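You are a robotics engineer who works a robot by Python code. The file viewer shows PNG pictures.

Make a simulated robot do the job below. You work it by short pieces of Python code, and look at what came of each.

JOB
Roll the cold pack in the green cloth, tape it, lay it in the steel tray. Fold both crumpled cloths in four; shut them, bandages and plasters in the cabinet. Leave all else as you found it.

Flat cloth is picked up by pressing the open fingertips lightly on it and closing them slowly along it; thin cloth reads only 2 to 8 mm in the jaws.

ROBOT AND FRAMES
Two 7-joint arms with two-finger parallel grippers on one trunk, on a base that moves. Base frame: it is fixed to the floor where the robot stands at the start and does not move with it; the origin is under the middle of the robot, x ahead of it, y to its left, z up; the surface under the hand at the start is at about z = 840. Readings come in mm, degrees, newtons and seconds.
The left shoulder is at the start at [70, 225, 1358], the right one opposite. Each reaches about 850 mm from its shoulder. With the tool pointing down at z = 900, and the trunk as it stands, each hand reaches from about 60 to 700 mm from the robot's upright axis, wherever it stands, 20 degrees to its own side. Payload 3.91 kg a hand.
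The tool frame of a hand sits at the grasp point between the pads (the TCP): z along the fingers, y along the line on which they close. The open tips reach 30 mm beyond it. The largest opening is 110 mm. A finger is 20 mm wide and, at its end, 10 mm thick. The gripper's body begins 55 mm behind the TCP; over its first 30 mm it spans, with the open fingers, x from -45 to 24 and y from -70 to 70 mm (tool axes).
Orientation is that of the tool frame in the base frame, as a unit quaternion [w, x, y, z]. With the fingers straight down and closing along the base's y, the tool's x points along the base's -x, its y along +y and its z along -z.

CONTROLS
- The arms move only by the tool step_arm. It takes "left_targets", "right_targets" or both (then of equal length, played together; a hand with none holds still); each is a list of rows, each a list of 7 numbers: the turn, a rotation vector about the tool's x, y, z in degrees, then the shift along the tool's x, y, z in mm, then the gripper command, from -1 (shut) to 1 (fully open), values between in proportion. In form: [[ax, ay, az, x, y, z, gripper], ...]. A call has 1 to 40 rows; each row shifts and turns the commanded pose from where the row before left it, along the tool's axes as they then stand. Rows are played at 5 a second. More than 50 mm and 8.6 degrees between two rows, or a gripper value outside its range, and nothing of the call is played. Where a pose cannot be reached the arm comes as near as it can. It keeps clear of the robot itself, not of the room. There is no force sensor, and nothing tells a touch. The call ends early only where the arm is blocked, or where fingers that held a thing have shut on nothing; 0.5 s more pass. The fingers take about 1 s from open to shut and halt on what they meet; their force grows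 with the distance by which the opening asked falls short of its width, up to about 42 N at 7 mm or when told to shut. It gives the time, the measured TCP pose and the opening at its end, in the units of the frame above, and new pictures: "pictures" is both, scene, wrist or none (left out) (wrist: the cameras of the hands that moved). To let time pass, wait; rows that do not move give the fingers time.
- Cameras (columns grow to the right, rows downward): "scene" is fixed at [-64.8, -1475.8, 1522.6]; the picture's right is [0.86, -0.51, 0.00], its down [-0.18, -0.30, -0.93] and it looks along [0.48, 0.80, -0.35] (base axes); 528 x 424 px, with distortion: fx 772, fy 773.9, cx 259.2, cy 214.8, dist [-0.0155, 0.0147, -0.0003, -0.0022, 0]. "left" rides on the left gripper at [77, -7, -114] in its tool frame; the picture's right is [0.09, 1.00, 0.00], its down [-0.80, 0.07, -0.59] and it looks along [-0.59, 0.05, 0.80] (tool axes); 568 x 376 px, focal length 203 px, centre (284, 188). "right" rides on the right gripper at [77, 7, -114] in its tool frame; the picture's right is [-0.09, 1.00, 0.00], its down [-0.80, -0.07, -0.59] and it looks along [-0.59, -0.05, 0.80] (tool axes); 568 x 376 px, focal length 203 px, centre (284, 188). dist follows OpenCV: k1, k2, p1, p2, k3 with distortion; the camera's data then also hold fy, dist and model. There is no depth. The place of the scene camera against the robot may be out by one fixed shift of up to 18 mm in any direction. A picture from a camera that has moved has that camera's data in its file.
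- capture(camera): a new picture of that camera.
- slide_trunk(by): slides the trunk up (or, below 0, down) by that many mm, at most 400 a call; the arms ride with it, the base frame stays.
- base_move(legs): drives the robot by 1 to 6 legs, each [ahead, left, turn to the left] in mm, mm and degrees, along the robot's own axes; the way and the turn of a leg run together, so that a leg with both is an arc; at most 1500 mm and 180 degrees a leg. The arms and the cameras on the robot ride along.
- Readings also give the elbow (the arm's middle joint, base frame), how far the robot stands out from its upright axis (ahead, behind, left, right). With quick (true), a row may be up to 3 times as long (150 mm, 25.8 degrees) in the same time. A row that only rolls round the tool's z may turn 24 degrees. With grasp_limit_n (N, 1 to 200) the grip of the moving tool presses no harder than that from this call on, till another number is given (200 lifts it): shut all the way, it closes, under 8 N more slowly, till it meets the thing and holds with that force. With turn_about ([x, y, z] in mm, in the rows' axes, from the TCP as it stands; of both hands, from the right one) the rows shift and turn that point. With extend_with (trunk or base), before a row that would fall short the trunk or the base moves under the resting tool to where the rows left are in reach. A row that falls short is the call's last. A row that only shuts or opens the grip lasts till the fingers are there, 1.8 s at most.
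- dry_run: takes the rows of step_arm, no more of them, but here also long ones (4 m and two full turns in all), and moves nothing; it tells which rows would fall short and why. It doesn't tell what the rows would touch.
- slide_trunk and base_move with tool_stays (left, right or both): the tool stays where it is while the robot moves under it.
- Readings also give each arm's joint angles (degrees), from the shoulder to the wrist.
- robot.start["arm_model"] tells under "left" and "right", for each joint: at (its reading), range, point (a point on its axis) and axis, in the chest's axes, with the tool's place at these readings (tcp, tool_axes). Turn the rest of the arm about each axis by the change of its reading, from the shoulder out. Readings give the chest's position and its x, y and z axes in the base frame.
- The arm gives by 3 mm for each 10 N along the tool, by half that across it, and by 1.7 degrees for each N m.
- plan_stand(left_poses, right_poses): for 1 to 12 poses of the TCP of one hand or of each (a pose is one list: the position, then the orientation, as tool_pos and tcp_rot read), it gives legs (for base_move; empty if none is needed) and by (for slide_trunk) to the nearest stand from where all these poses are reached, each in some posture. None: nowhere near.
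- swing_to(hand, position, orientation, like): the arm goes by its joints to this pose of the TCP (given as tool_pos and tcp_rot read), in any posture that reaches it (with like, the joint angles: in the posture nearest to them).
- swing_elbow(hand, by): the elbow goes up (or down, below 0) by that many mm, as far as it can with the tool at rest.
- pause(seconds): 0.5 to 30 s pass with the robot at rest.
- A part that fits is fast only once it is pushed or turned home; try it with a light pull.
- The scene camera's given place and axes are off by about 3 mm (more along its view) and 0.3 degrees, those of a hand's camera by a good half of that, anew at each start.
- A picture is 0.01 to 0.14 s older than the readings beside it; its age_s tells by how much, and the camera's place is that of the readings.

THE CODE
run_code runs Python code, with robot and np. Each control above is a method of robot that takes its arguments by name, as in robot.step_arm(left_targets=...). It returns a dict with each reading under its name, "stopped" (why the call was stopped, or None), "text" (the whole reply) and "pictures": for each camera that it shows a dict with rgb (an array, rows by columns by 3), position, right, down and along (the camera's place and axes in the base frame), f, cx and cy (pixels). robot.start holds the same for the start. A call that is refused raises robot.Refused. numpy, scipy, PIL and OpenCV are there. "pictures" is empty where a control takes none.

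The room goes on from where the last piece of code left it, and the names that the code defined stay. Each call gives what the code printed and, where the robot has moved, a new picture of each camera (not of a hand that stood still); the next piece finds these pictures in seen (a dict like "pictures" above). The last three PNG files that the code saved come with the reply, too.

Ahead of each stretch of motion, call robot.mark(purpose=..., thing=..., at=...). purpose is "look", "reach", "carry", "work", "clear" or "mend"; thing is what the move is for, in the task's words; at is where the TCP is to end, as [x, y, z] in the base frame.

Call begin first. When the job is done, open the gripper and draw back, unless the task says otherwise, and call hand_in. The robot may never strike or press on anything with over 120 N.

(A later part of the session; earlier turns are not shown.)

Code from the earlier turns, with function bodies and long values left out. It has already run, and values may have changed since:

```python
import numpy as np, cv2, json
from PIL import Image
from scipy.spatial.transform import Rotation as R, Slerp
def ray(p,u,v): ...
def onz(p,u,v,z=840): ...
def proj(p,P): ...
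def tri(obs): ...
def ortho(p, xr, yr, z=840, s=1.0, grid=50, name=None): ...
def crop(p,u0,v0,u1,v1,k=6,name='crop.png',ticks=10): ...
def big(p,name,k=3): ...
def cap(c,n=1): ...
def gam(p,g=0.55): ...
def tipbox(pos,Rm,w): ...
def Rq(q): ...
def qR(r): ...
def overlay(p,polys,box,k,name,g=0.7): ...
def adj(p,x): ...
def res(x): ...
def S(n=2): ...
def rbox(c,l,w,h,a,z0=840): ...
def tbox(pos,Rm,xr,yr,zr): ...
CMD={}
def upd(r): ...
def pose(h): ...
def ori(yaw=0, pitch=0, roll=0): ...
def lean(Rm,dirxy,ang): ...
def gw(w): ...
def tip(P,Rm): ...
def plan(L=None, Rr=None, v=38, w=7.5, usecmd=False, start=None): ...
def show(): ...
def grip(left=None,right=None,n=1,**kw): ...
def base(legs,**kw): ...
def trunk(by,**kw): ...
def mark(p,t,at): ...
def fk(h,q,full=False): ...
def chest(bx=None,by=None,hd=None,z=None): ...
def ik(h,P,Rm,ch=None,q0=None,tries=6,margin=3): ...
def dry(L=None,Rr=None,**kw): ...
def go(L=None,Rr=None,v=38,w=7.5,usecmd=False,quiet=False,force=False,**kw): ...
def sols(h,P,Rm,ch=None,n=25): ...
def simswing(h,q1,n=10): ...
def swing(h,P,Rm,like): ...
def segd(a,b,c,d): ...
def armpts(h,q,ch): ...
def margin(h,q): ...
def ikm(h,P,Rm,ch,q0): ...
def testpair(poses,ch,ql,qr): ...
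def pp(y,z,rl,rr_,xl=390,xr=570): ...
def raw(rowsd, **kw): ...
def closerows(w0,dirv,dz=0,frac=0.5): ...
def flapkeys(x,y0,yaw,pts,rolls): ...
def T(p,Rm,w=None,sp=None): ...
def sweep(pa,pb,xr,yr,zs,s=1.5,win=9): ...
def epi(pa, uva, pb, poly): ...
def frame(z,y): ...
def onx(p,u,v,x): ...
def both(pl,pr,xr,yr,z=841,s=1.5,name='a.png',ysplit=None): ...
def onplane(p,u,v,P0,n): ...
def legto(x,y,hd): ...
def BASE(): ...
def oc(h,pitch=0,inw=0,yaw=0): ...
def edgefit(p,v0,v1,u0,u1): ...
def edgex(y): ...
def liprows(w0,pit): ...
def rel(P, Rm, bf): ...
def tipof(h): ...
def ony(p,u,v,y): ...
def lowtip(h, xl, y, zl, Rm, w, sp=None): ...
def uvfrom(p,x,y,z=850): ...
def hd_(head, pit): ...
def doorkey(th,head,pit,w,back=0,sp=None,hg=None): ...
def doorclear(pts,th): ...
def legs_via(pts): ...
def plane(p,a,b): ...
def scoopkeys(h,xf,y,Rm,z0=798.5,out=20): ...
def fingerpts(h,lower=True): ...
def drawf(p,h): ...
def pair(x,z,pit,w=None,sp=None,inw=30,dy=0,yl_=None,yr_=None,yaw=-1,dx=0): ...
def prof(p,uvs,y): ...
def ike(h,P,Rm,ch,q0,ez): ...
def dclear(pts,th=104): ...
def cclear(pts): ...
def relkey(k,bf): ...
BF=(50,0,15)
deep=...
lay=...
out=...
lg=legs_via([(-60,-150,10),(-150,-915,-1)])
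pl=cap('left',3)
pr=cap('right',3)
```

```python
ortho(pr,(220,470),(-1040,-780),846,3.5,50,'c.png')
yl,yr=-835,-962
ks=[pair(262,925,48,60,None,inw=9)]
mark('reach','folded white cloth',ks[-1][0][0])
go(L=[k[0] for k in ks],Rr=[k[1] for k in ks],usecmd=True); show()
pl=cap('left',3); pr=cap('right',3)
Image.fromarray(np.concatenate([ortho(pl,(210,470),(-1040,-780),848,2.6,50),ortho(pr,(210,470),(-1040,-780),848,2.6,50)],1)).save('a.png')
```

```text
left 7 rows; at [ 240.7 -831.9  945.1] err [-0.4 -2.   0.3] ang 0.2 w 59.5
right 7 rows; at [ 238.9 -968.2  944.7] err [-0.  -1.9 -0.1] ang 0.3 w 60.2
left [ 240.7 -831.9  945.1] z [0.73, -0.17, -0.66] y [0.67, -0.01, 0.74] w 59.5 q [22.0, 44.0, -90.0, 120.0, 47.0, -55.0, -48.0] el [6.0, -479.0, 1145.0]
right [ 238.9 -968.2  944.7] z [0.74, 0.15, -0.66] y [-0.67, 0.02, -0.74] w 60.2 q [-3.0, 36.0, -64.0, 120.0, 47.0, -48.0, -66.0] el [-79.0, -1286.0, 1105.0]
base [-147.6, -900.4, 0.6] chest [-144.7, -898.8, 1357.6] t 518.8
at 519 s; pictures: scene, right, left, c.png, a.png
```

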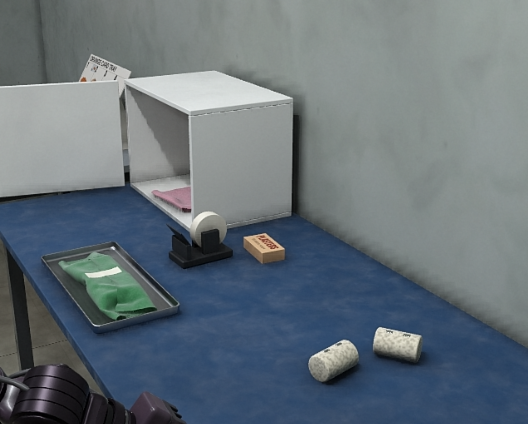

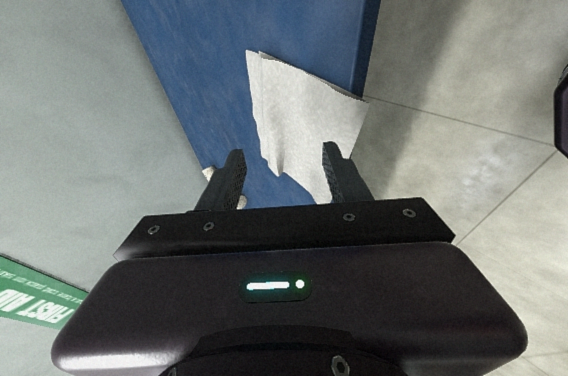

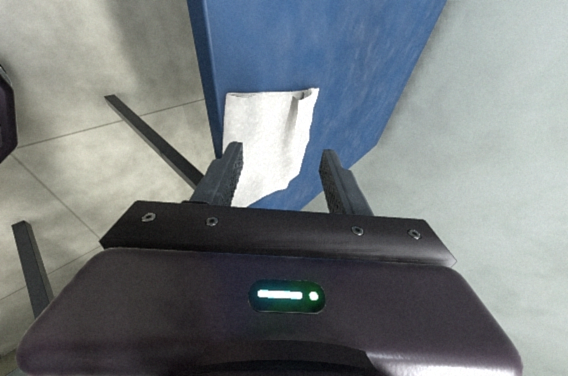

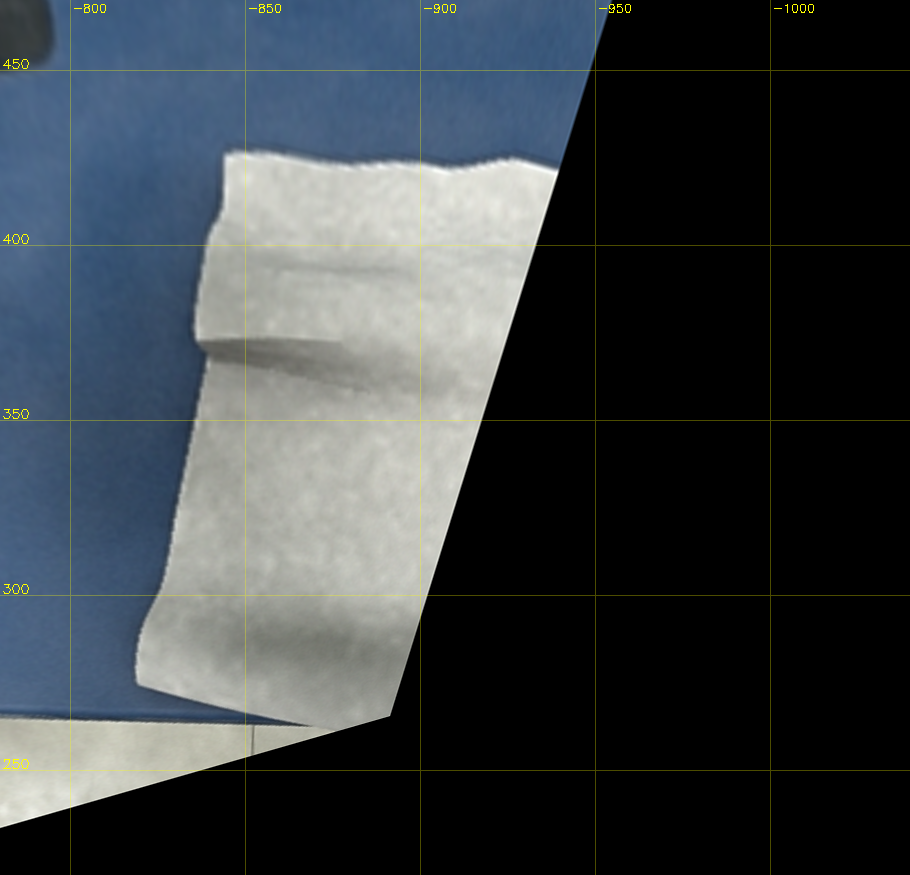

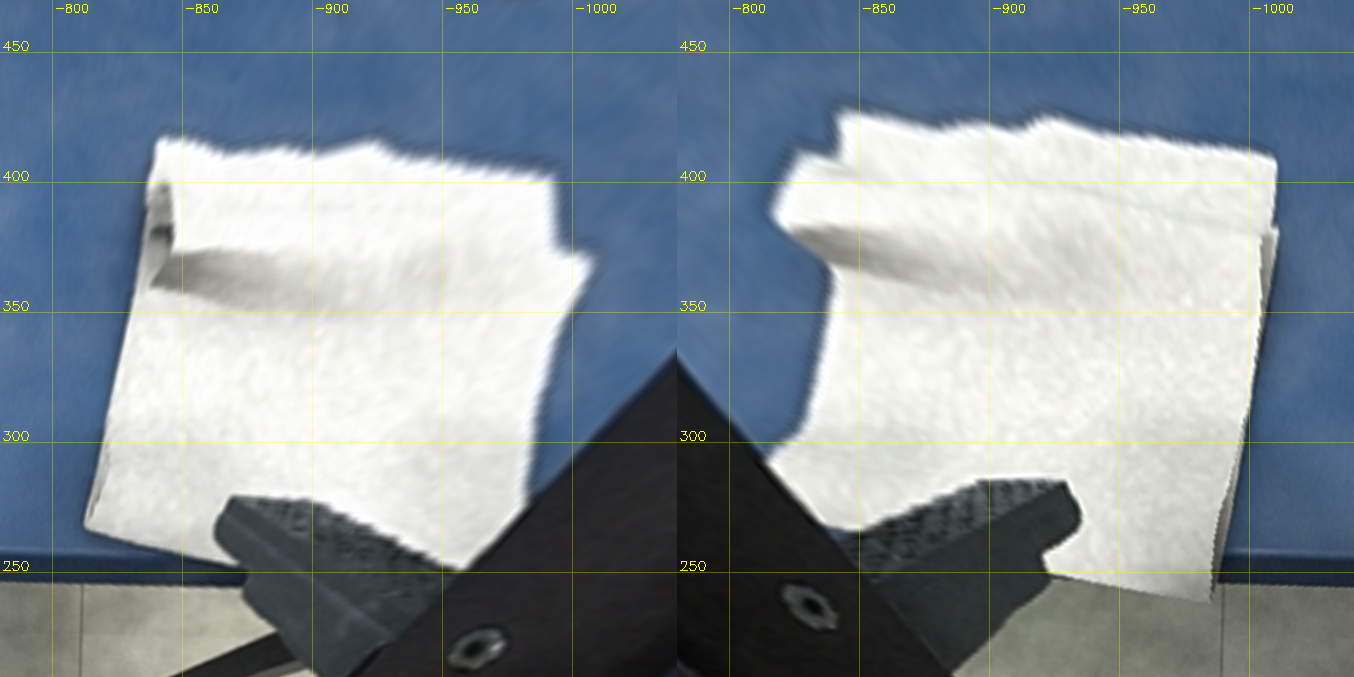

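```python
RL=oc('left',80,9,-1); RR=oc('right',80,9,-1); RR0=oc('right',80,9,-10)
kL=[T([218,-835,885],oc('left',70,9,-1),70),T([212,-835,852],RL,70)]; kR=[T([214,-960,885],oc('right',70,9,-7),70),T([212,-960,852],RR0,70)]
nxtL=[T([212,-835,852],RL,70),T([212,-868,852],RL,70)]; nxtR=[T([261,-959,850],RR0,70),T([249,-992,850],RR,70)]
if dry(L=kL+nxtL,Rr=kR+nxtR,usecmd=True):
    mark('reach','folded white cloth',kR[-1][0])
    go(L=kL,Rr=kR,usecmd=True); show()
    pl=cap('left',3); pr=cap('right',3)
    crop(pl,235,80,345,215,8,'a.png'); crop(pr,235,60,345,215,7,'b.png')
```

```text
9 rows: every row is in reach
left 6 rows; at [ 182.8 -830.3  856.7] err [-0.1 -0.5 -0.4] ang 0.2 w 70.3
right 6 rows; at [ 182.2 -960.7  857.2] err [-0.2 -1.1  0.1] ang 0.4 w 68.2
left [ 182.8 -830.3  856.7] z [0.97, -0.17, -0.17] y [0.18, -0.0, 0.98] w 70.3 q [1.0, 26.0, -91.0, 81.0, 76.0, -3.0, -54.0] el [-77.0, -560.0, 1080.0]
right [ 182.2 -960.7  857.2] z [0.98, -0.01, -0.18] y [-0.18, 0.03, -0.98] w 68.2 q [-14.0, 15.0, -69.0, 79.0, 72.0, 7.0, -62.0] el [-139.0, -1184.0, 1071.0]
base [-147.7, -900.4, 0.6] chest [-146.0, -898.8, 1358.0] t 521.2
at 521 s; pictures: scene, right, left, a.png, b.png
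```

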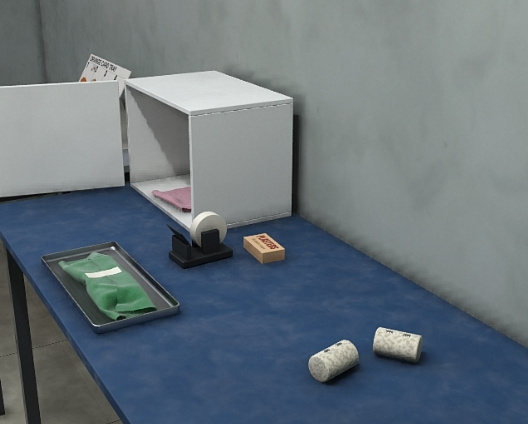

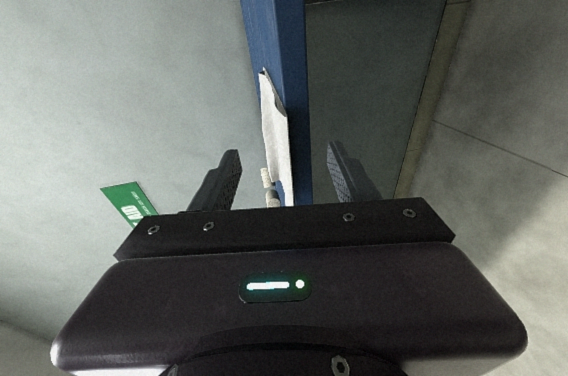

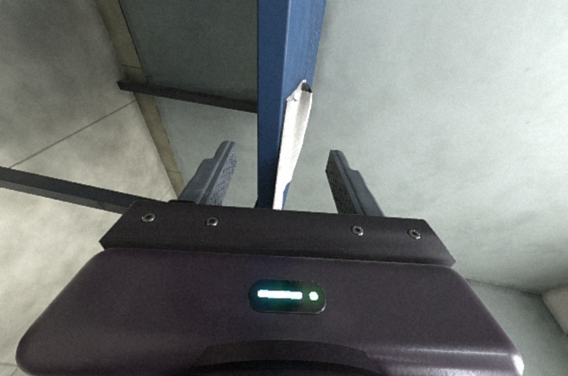

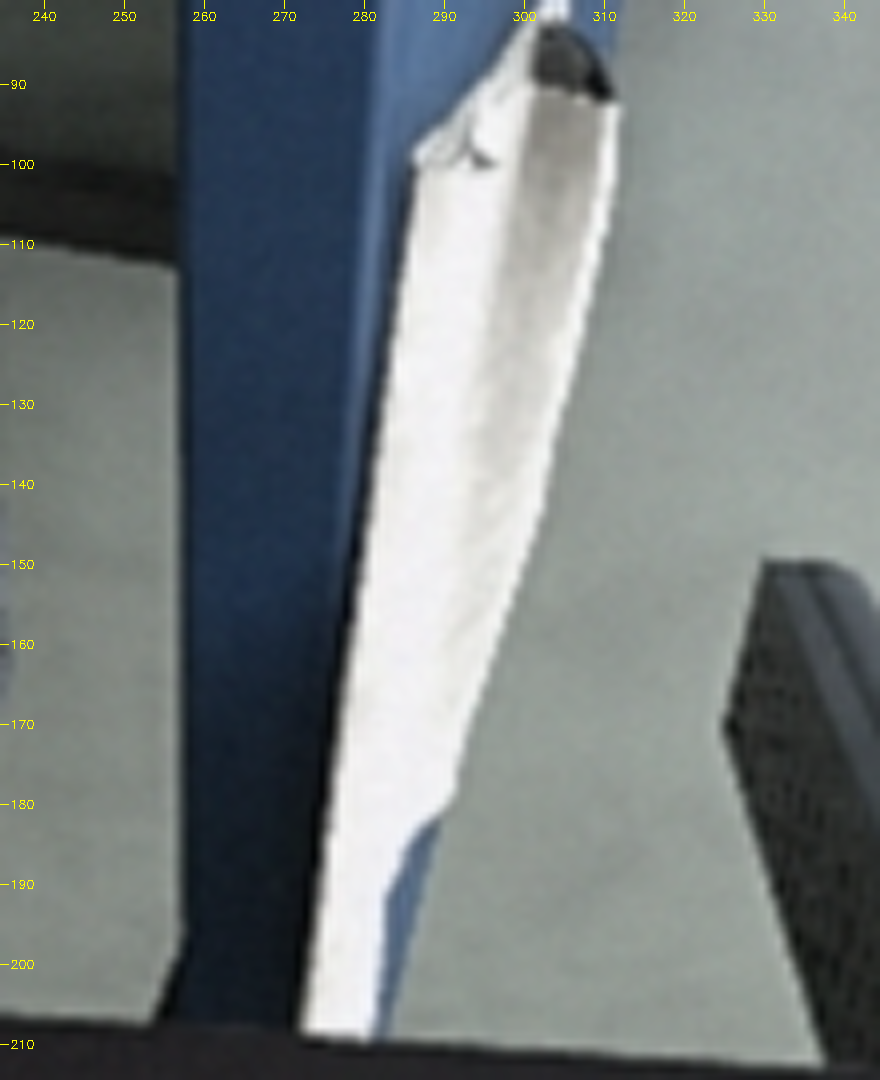

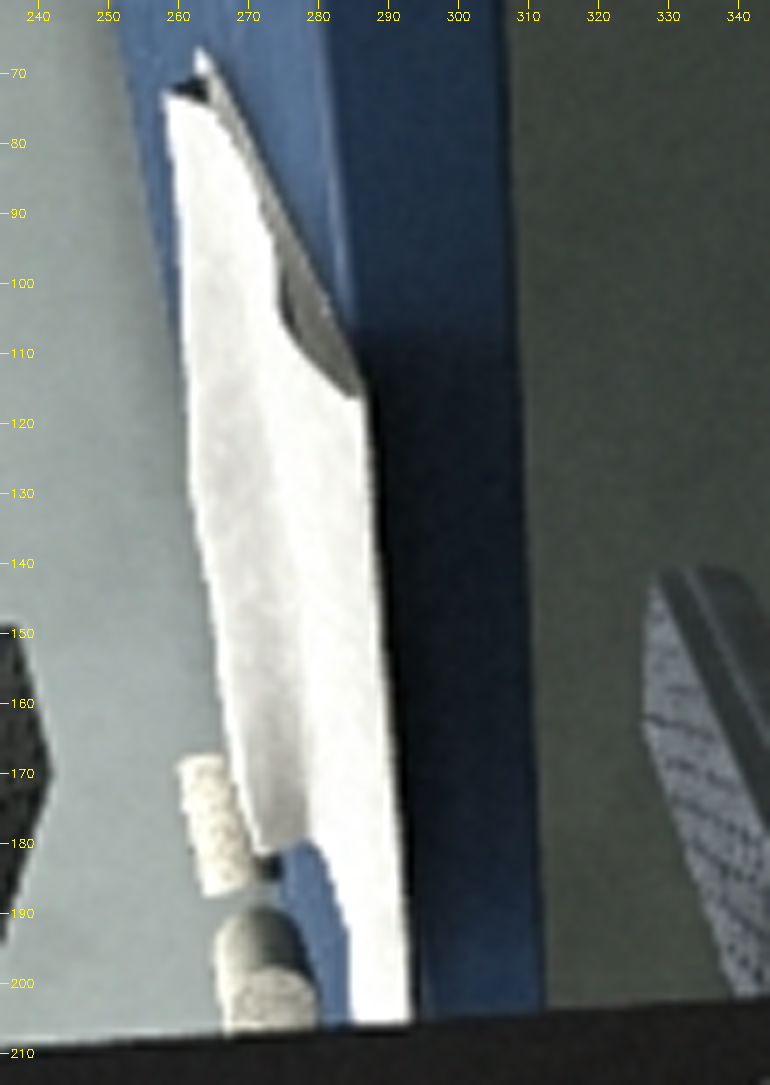

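```python
kR=[lowtip('right',255.5,-959,827,RR0,44,16)]
mark('reach','folded white cloth',kR[-1][0])
go(Rr=kR,usecmd=True)
C1=[(np.array([0,0,-0.4]),w) for w in (36,28,20,12,0)]+[(np.zeros(3),0)]*3
raw({'right':C1},grasp_limit_n=28)
pr=cap('right',2); crop(pr,225,80,355,215,8,'b.png'); print(tipof('right'))
```

```text
right 5 rows; at [ 230.  -960.3  853.9] err [ 0.3 -1.1  0.1] ang 0.3 w 44.1
None [('right', array([ 229.4, -960.6,  852. ]), 3.1)]
[ 259.  -960.9  846.9]
at 526 s; pictures: scene, right, b.png
```

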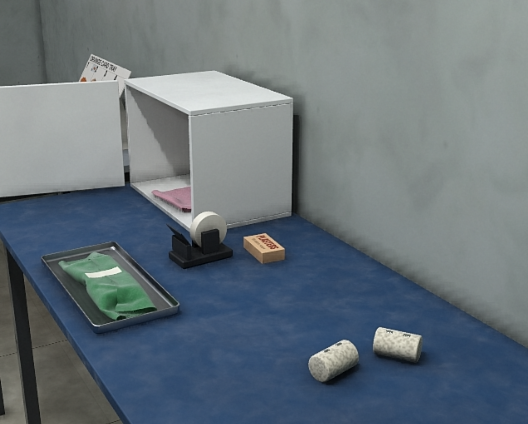

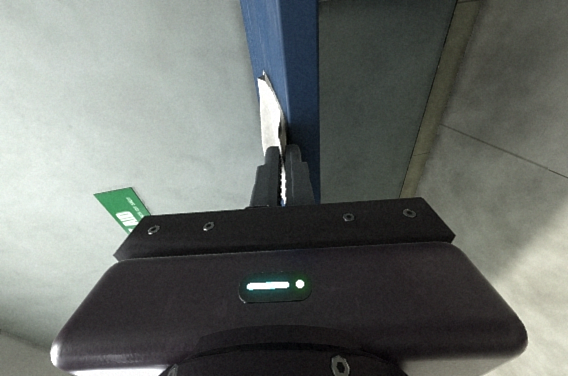

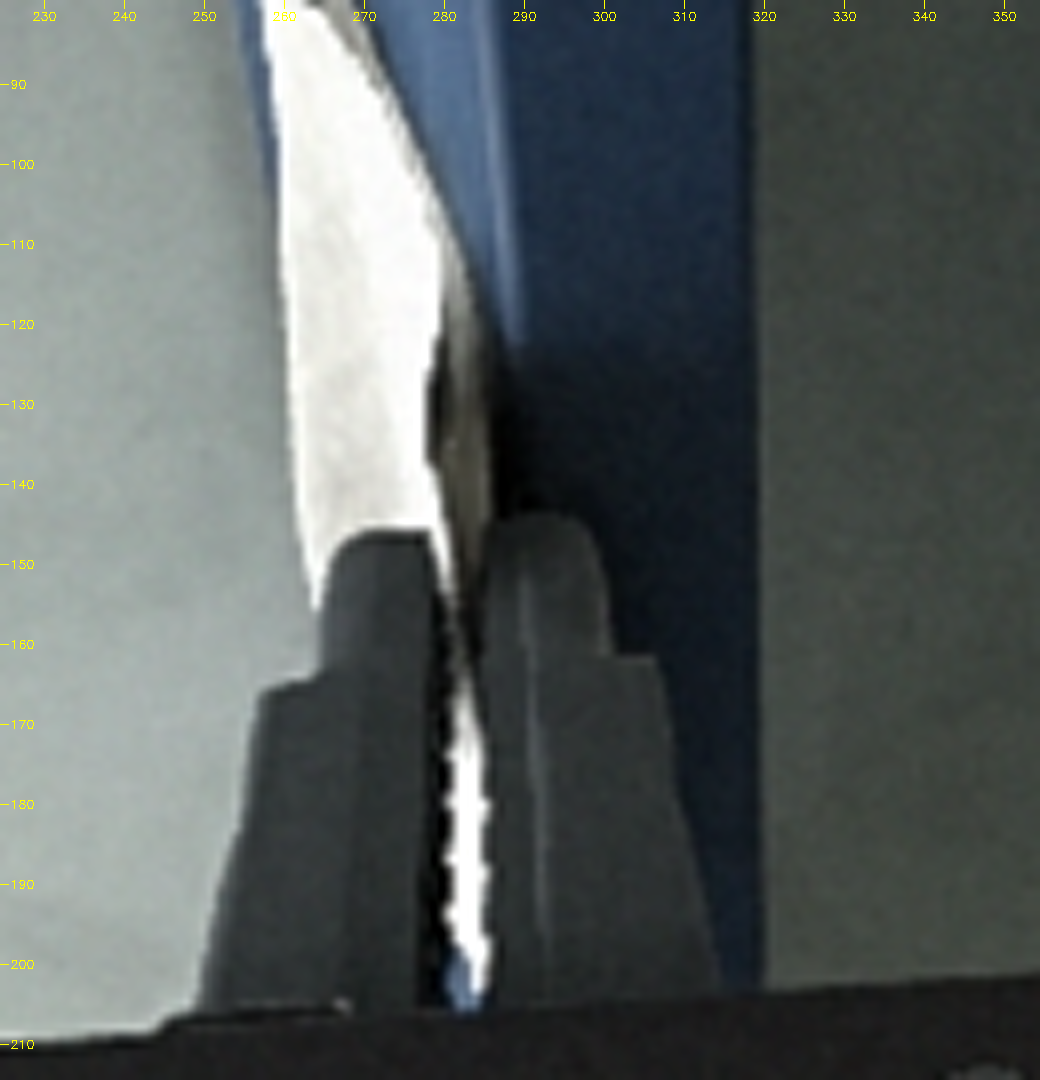

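```python
kR=[T([246,-990,846.5],RR,0,9)]; kL=[T([212,-866,856],RL,60)]
mark('work','folded white cloth',kR[-1][0])
go(L=kL,Rr=kR,usecmd=True); show()
pl=cap('left',3); pr=cap('right',3)
crop(pl,235,70,345,215,8,'a.png'); crop(pr,235,60,345,215,7,'b.png')
```

```text
left 6 rows; at [ 182.4 -861.8  861.5] err [-0.5 -1.   0.4] ang 0.3 w 59.5
right 6 rows; at [ 216.4 -995.6  850.9] err [-0.3 -1.4 -0.7] ang 0.2 w 3.1
left [ 182.4 -861.8  861.5] z [0.97, -0.17, -0.18] y [0.18, -0.0, 0.98] w 59.5 q [-5.0, 21.0, -82.0, 81.0, 70.0, 2.0, -60.0] el [-103.0, -584.0, 1073.0]
right [ 216.4 -995.6  850.9] z [0.98, 0.14, -0.17] y [-0.17, -0.0, -0.99] w 3.1 q [-11.0, 26.0, -66.0, 83.0, 60.0, 8.0, -59.0] el [-120.0, -1236.0, 1083.0]
base [-147.6, -900.4, 0.6] chest [-145.9, -899.3, 1358.3] t 527.5
at 527 s; pictures: scene, right, left, a.png, b.png
```

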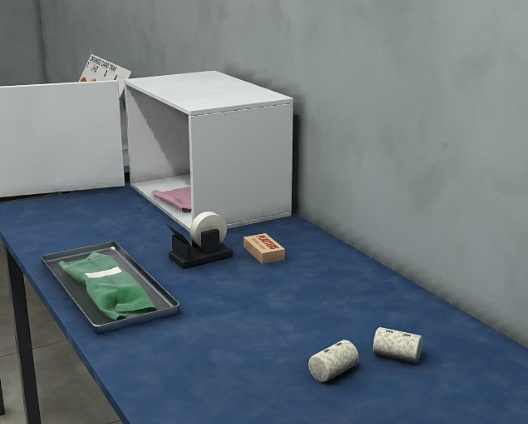

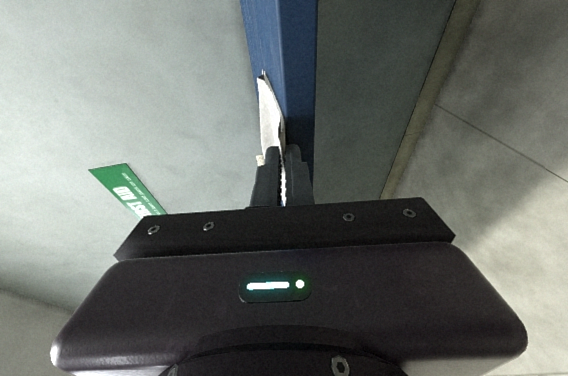

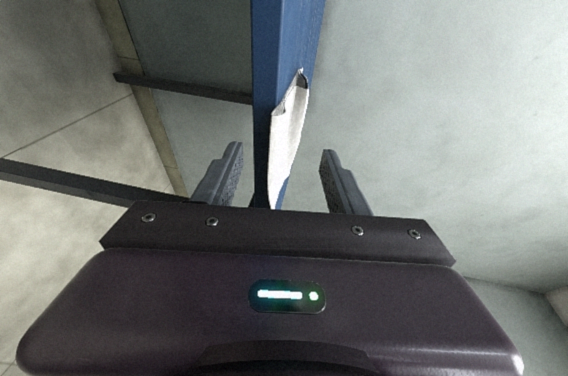

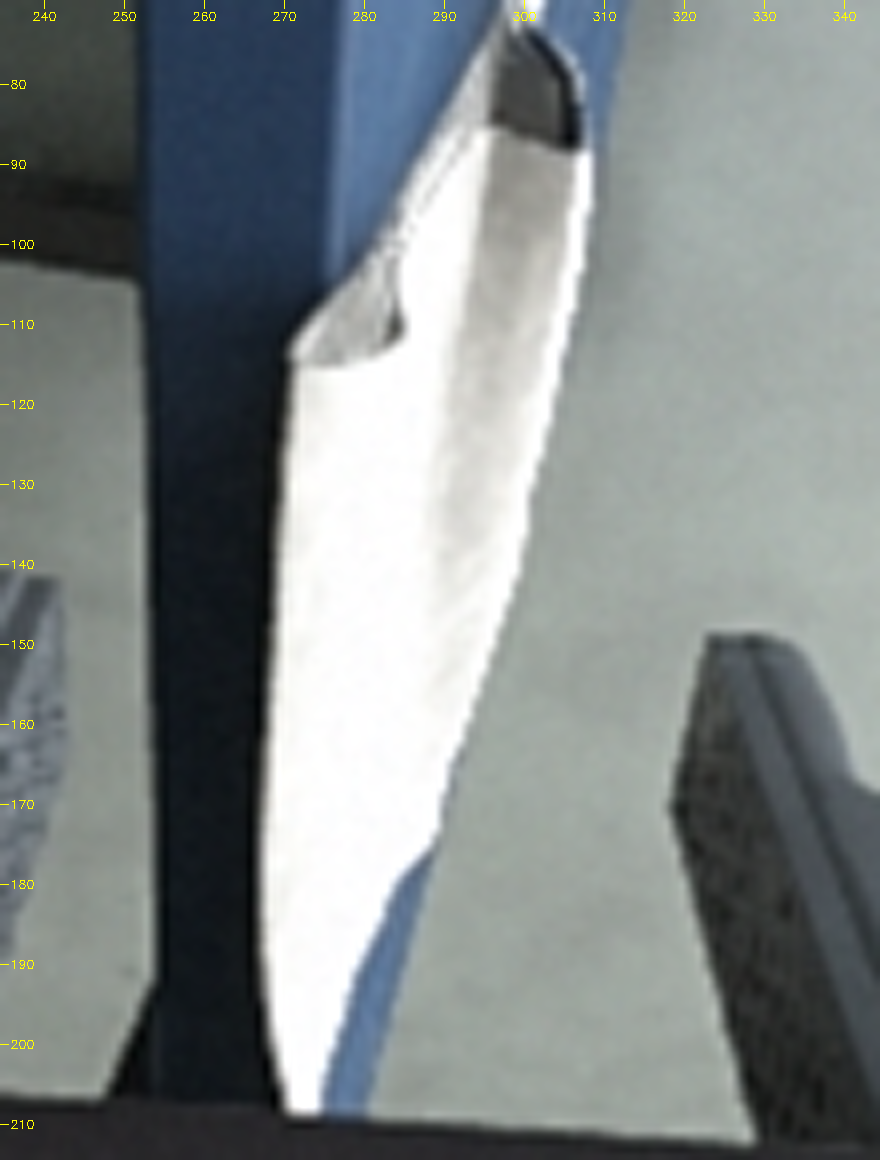

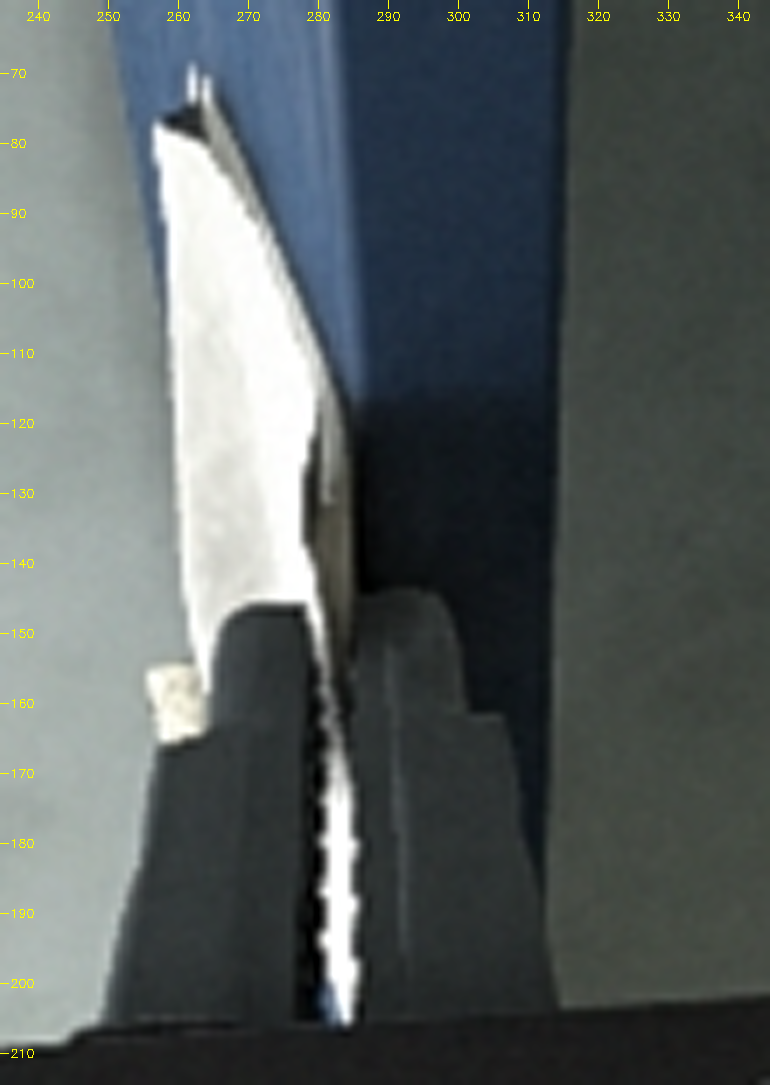

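```python
print(onz(pl,274,114,842),ony(pl,274,114,-845))
kL=[lowtip('left',247.5,-869,828,RL,44,16)]
mark('reach','folded white cloth',kL[-1][0])
go(L=kL,usecmd=True)
pl=cap('left',2); crop(drawf(pl,'left'),215,80,345,215,8,'a.png')
```

```text
[ 231.3 -841.8  842. ] [ 237.6 -845.   840.7]
left 4 rows; at [ 222.5 -864.7  854.7] err [ 0.3 -0.8 -0.1] ang 0.1 w 44.4
at 529 s; pictures: scene, left, a.png
```

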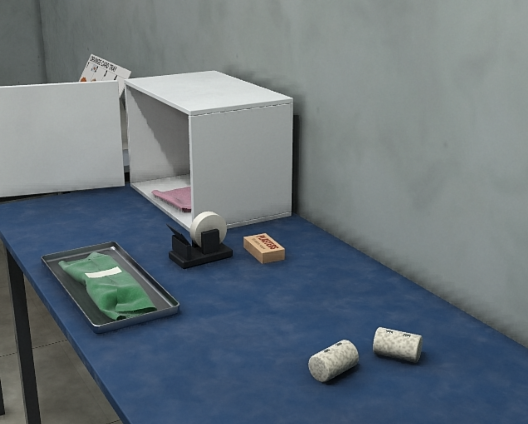

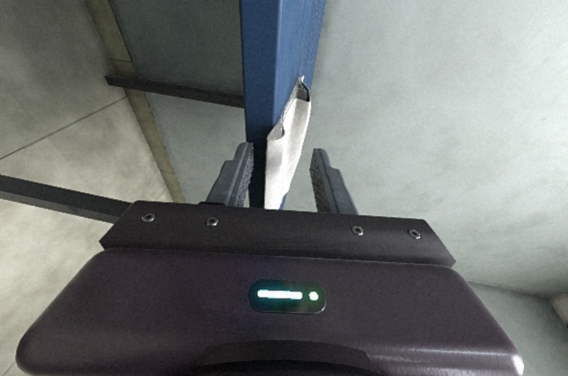

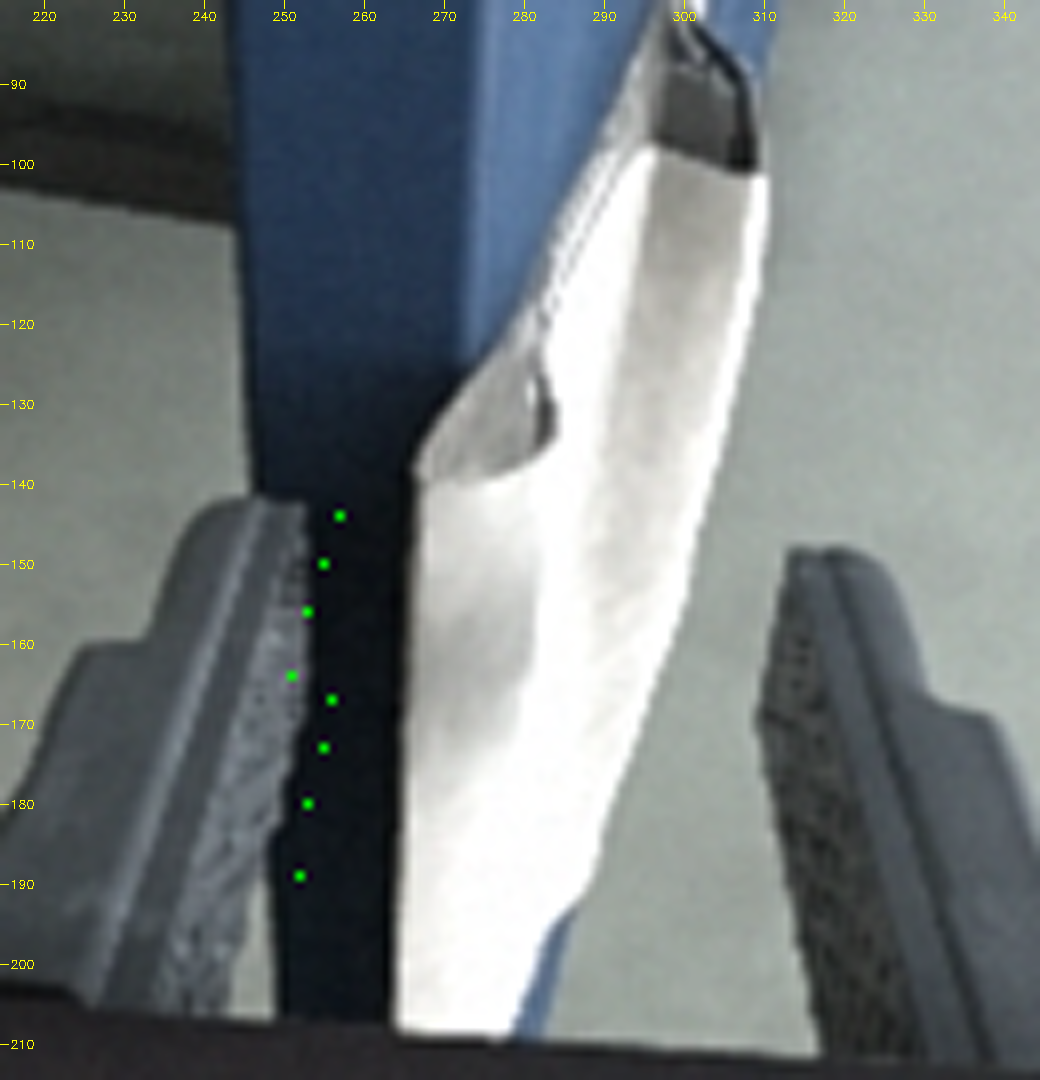

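```python
print(ony(pl,269.5,138,-843))
C1=[(np.array([0,0,-0.6]),w) for w in (36,28,20,12,0)]+[(np.zeros(3),0)]*3
raw({'left':C1},grasp_limit_n=28)
pl=cap('left',2); crop(pl,215,80,345,215,8,'a.png'); print(tipof('left'),tipof('right'))
print(CMD['left'][0]+RL.apply([0,0,30]),CMD['right'][0]+RR.apply([0,0,30]))
```

```text
[ 235.1 -843.   840.6]
None [('left', array([ 222.3, -864.6,  852.2]), 3.8)]
[ 251.4 -869.7  847. ] [ 245.6 -991.4  846.3]
[ 251.3 -869.1  846.7] [ 246.  -990.   846.5]
at 532 s; pictures: scene, left, a.png
```

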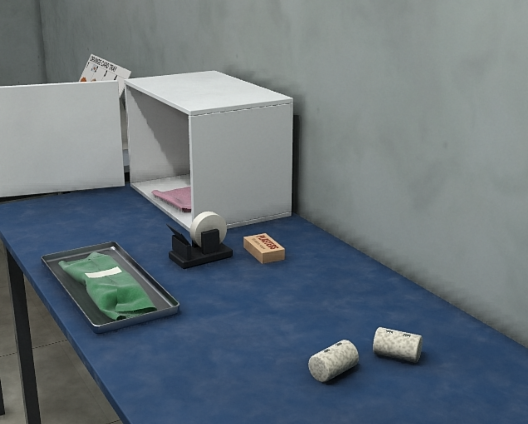

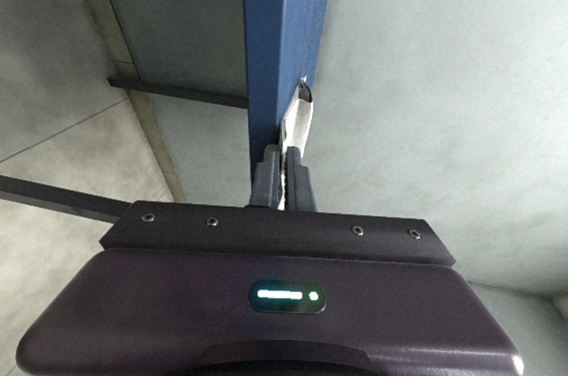

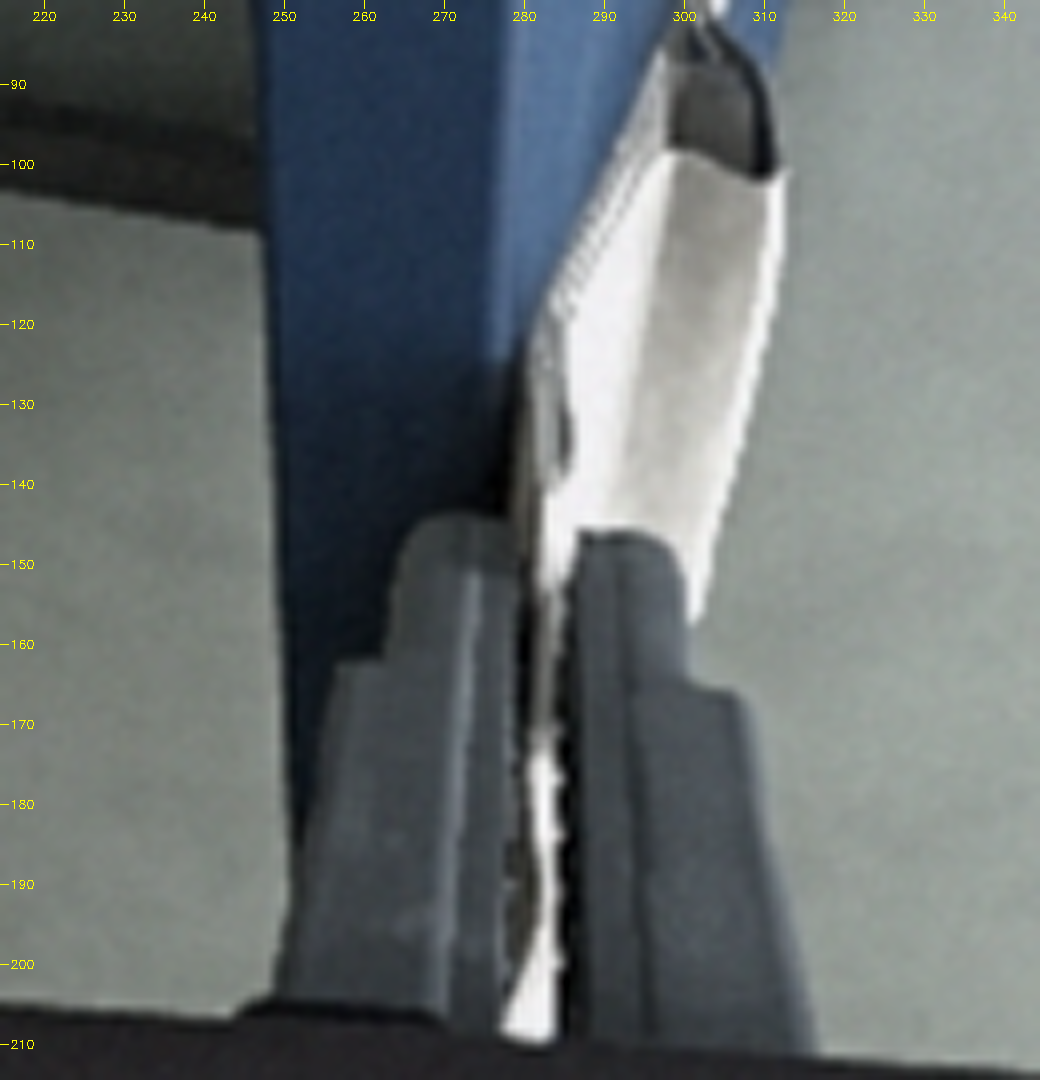

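```python
yl,yr=-869.4,-989.7; DX=1.65
kw_=pair(590,1078,76,0,None,inw=9,yl_=310.1,yr_=189.9,dx=DX)
ks=[pair(258,900,76,0,22,inw=9,dx=DX),pair(305,1040,74,0,30,inw=9,dx=DX),tuple(relkey(k,BF) for k in kw_)]
if dry(L=[k[0] for k in ks+deep[:0]],Rr=[k[1] for k in ks+deep[:0]],usecmd=True):
    mark('carry','folded white cloth',ks[-1][0][0])
    go(L=[k[0] for k in ks],Rr=[k[1] for k in ks],usecmd=True,v=28); show()
    pl=cap('left',2); pr=cap('right',2); ps=S(3)
    Image.fromarray(cv2.resize(pl['rgb'],None,fx=2.2,fy=2.2,interpolation=cv2.INTER_CUBIC)).save('a.png')
    Image.fromarray(cv2.resize(pr['rgb'],None,fx=2.2,fy=2.2,interpolation=cv2.INTER_CUBIC)).save('b.png')
    crop(ps,200,220,400,424,5,'c.png')
```

```text
15 rows: every row is in reach
left 17 rows; at [ 428.  -724.6 1085.4] err [-0.6 -1.8  0.2] ang 0.3 w 3.8
right 17 rows; at [ 390.5 -848.3 1084.6] err [-0.6 -1.3 -0.6] ang 0.3 w 3.1
left [ 428.  -724.6 1085.4] z [0.88, -0.4, -0.24] y [0.24, -0.07, 0.97] w 3.8 q [22.0, 60.0, -54.0, 112.0, 10.0, -17.0, -31.0] el [-7.9, -420.0, 1213.0]
right [ 390.5 -848.3 1084.6] z [0.96, -0.1, -0.24] y [-0.24, 0.06, -0.97] w 3.1 q [16.0, -6.0, -64.0, 90.0, 74.0, -29.0, -96.0] el [14.0, -1075.0, 1075.0]
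base [-147.6, -900.4, 0.6] chest [-143.2, -896.7, 1357.9] t 537.1
at 538 s; pictures: scene, right, left, a.png, b.png, c.png
```

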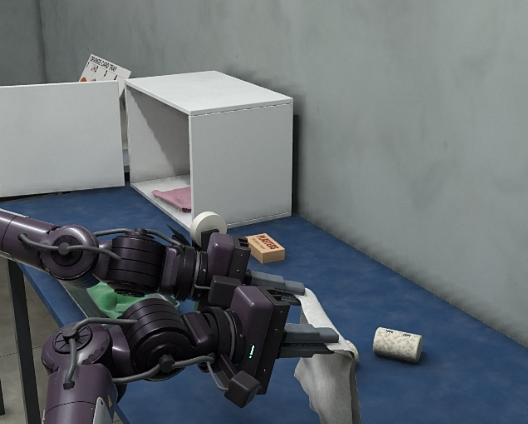

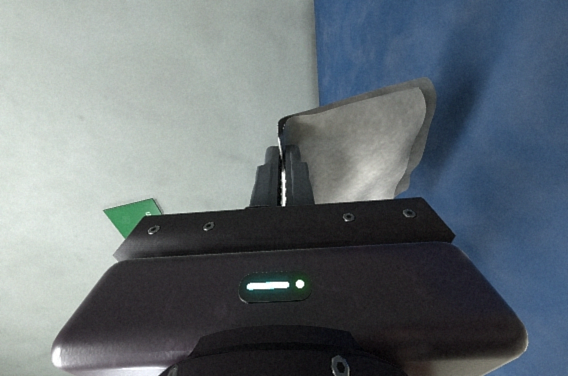

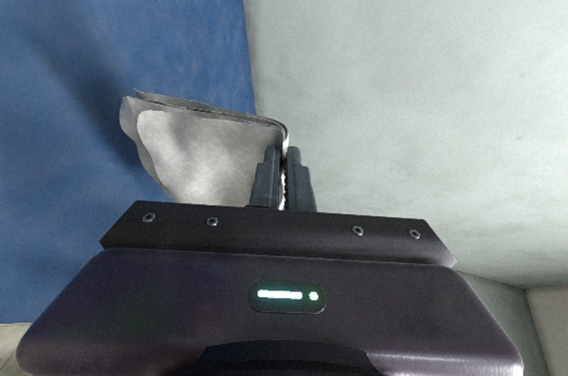

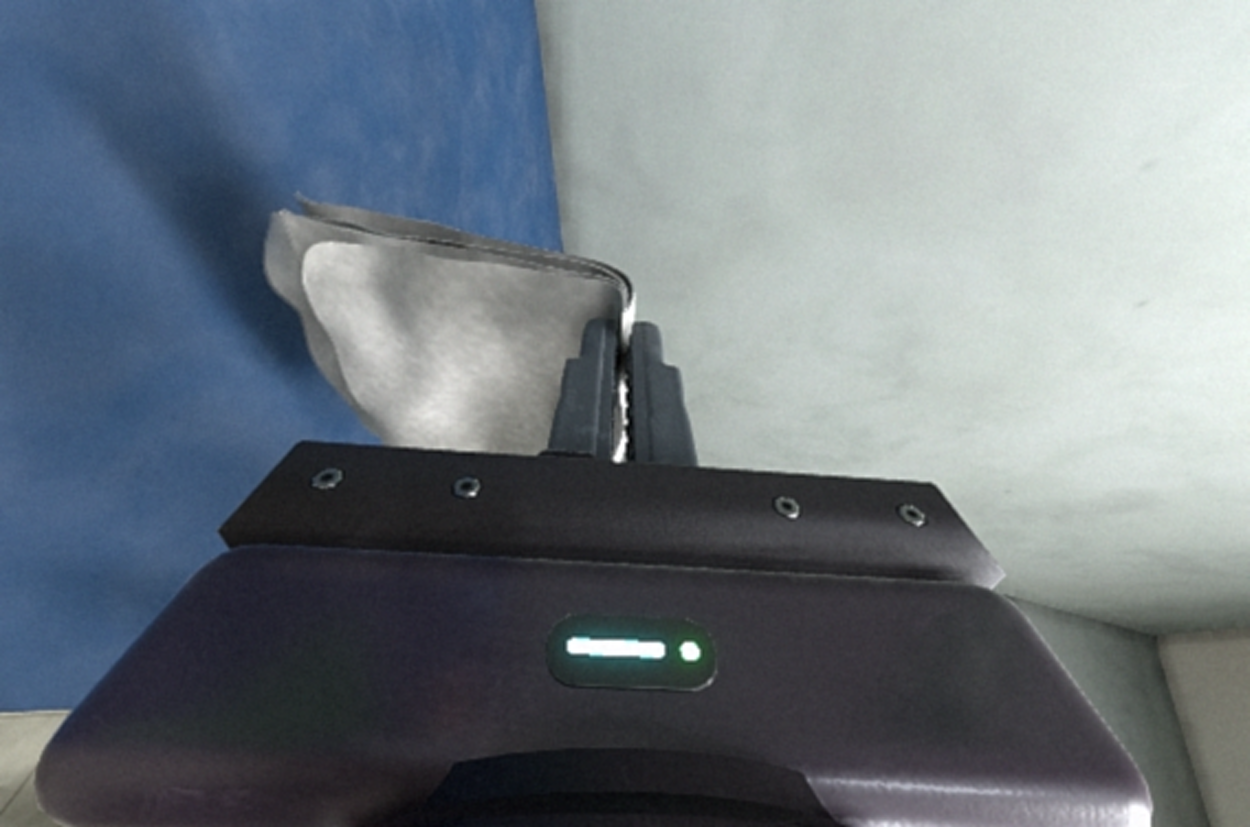

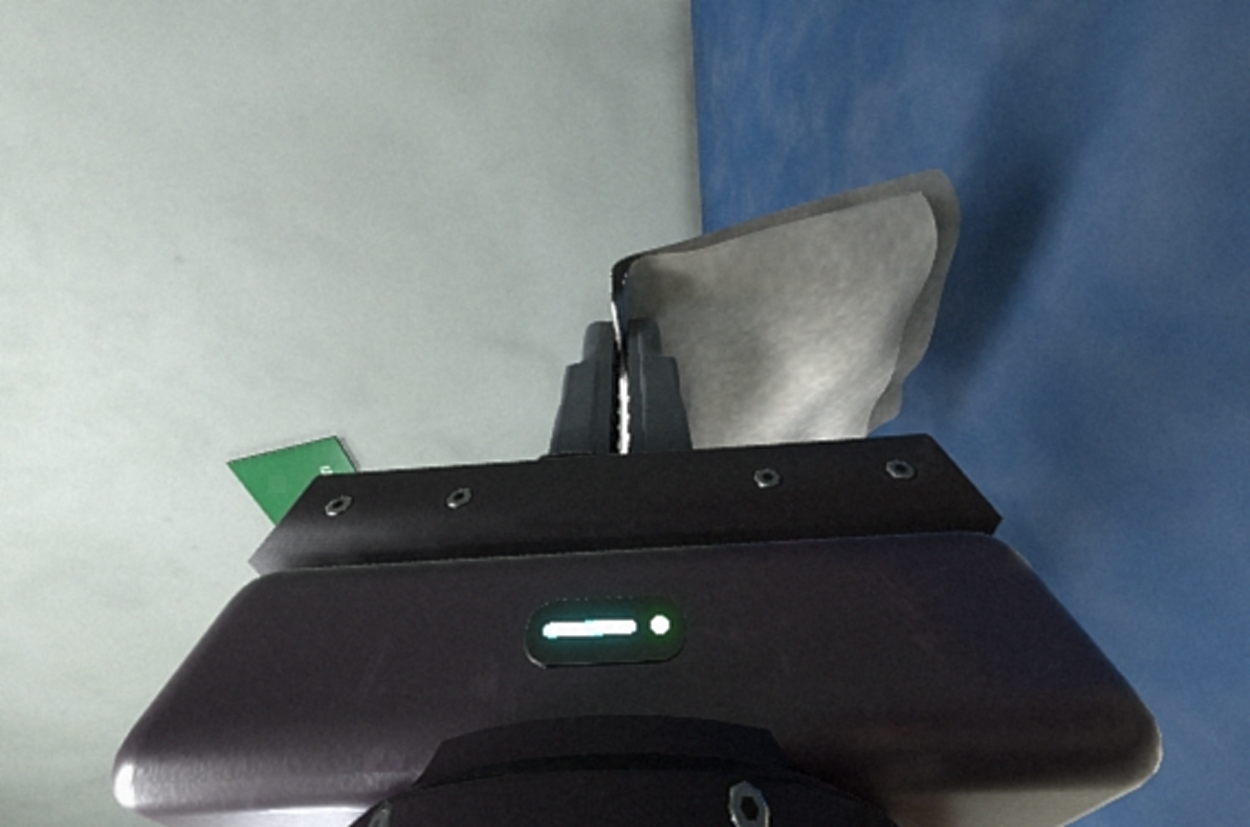

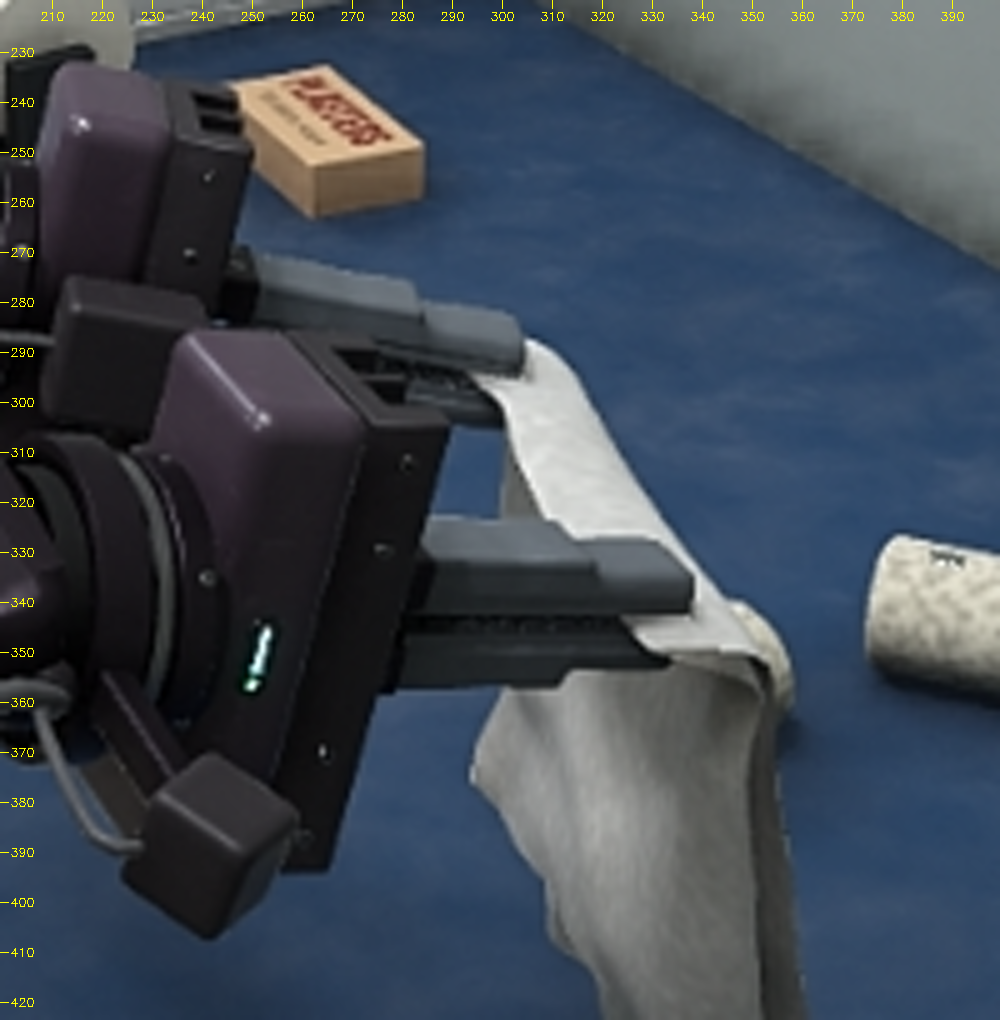

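```python
def track(lg,P0,n=11):
    bx,by,h0=BASE()
    for t in np.linspace(0,1,n):
        th=np.radians(lg[2]*t+1e-6); M=np.array([[np.sin(th),-(1-np.cos(th))],[1-np.cos(th),np.sin(th)]])/th
        d=R.from_euler('z',h0,degrees=True).apply(np.r_[M@np.array(lg[:2])*t,0])
        print((R.from_euler('z',th).apply(P0-[bx,by,0])+[bx,by,0]+d).round()[:,:2].tolist())
lg=legto(-80,-8,15); track(lg,np.array([tipof('right')+[35,-35,-160],tipof('left')+[40,20,-160]]))
print(tri([(pl,139,112),(ps,294,374)]))
```

```text
[[454.0, -886.0], [494.0, -717.0]]
[[471.0, -783.0], [506.0, -612.0]]
[[484.0, -679.0], [516.0, -508.0]]
[[495.0, -576.0], [523.0, -403.0]]
[[504.0, -471.0], [527.0, -299.0]]
[[510.0, -367.0], [528.0, -194.0]]
[[513.0, -262.0], [527.0, -89.0]]
[[514.0, -158.0], [523.0, 16.0]]
[[512.0, -53.0], [517.0, 121.0]]
[[507.0, 51.0], [508.0, 225.0]]
[[500.0, 155.0], [496.0, 330.0]]
(array([ 454. , -723.8,  950.6]), [array([-4.3,  1.4]), array([ 1.8, -1.7])])
at 538 s; pictures: none, as the robot has not moved
```

```python
mark('carry','folded white cloth',[430,313,1085])
base([lg]); CMD['left']=pose('left'); CMD['right']=pose('right')
pl=cap('left',2); pr=cap('right',2); ps=S(3)
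crop(ps,20,90,200,240,7,'c.png'); print(tipof('left'),tipof('right'))
```

```text
None
left [ 439.9  293.  1085.3] z [0.95, -0.18, -0.24] y [0.25, -0.01, 0.97] w 3.8 q [22.0, 60.0, -54.0, 112.0, 10.0, -17.0, -31.0] el [-58.0, 480.0, 1212.0]
right [ 434.8  163.8 1084.7] z [0.96, 0.14, -0.24] y [-0.25, 0.0, -0.97] w 3.1 q [20.0, -3.0, -68.0, 89.0, 77.0, -33.0, -93.0] el [147.0, -155.0, 1081.0]
base [-76.9, -20.1, 14.8] chest [-71.4, -12.8, 1358.0] t 543.4
[ 468.5  287.7 1078. ] [ 463.6  167.9 1077.4]
at 544 s; pictures: scene, right, left, c.png
```

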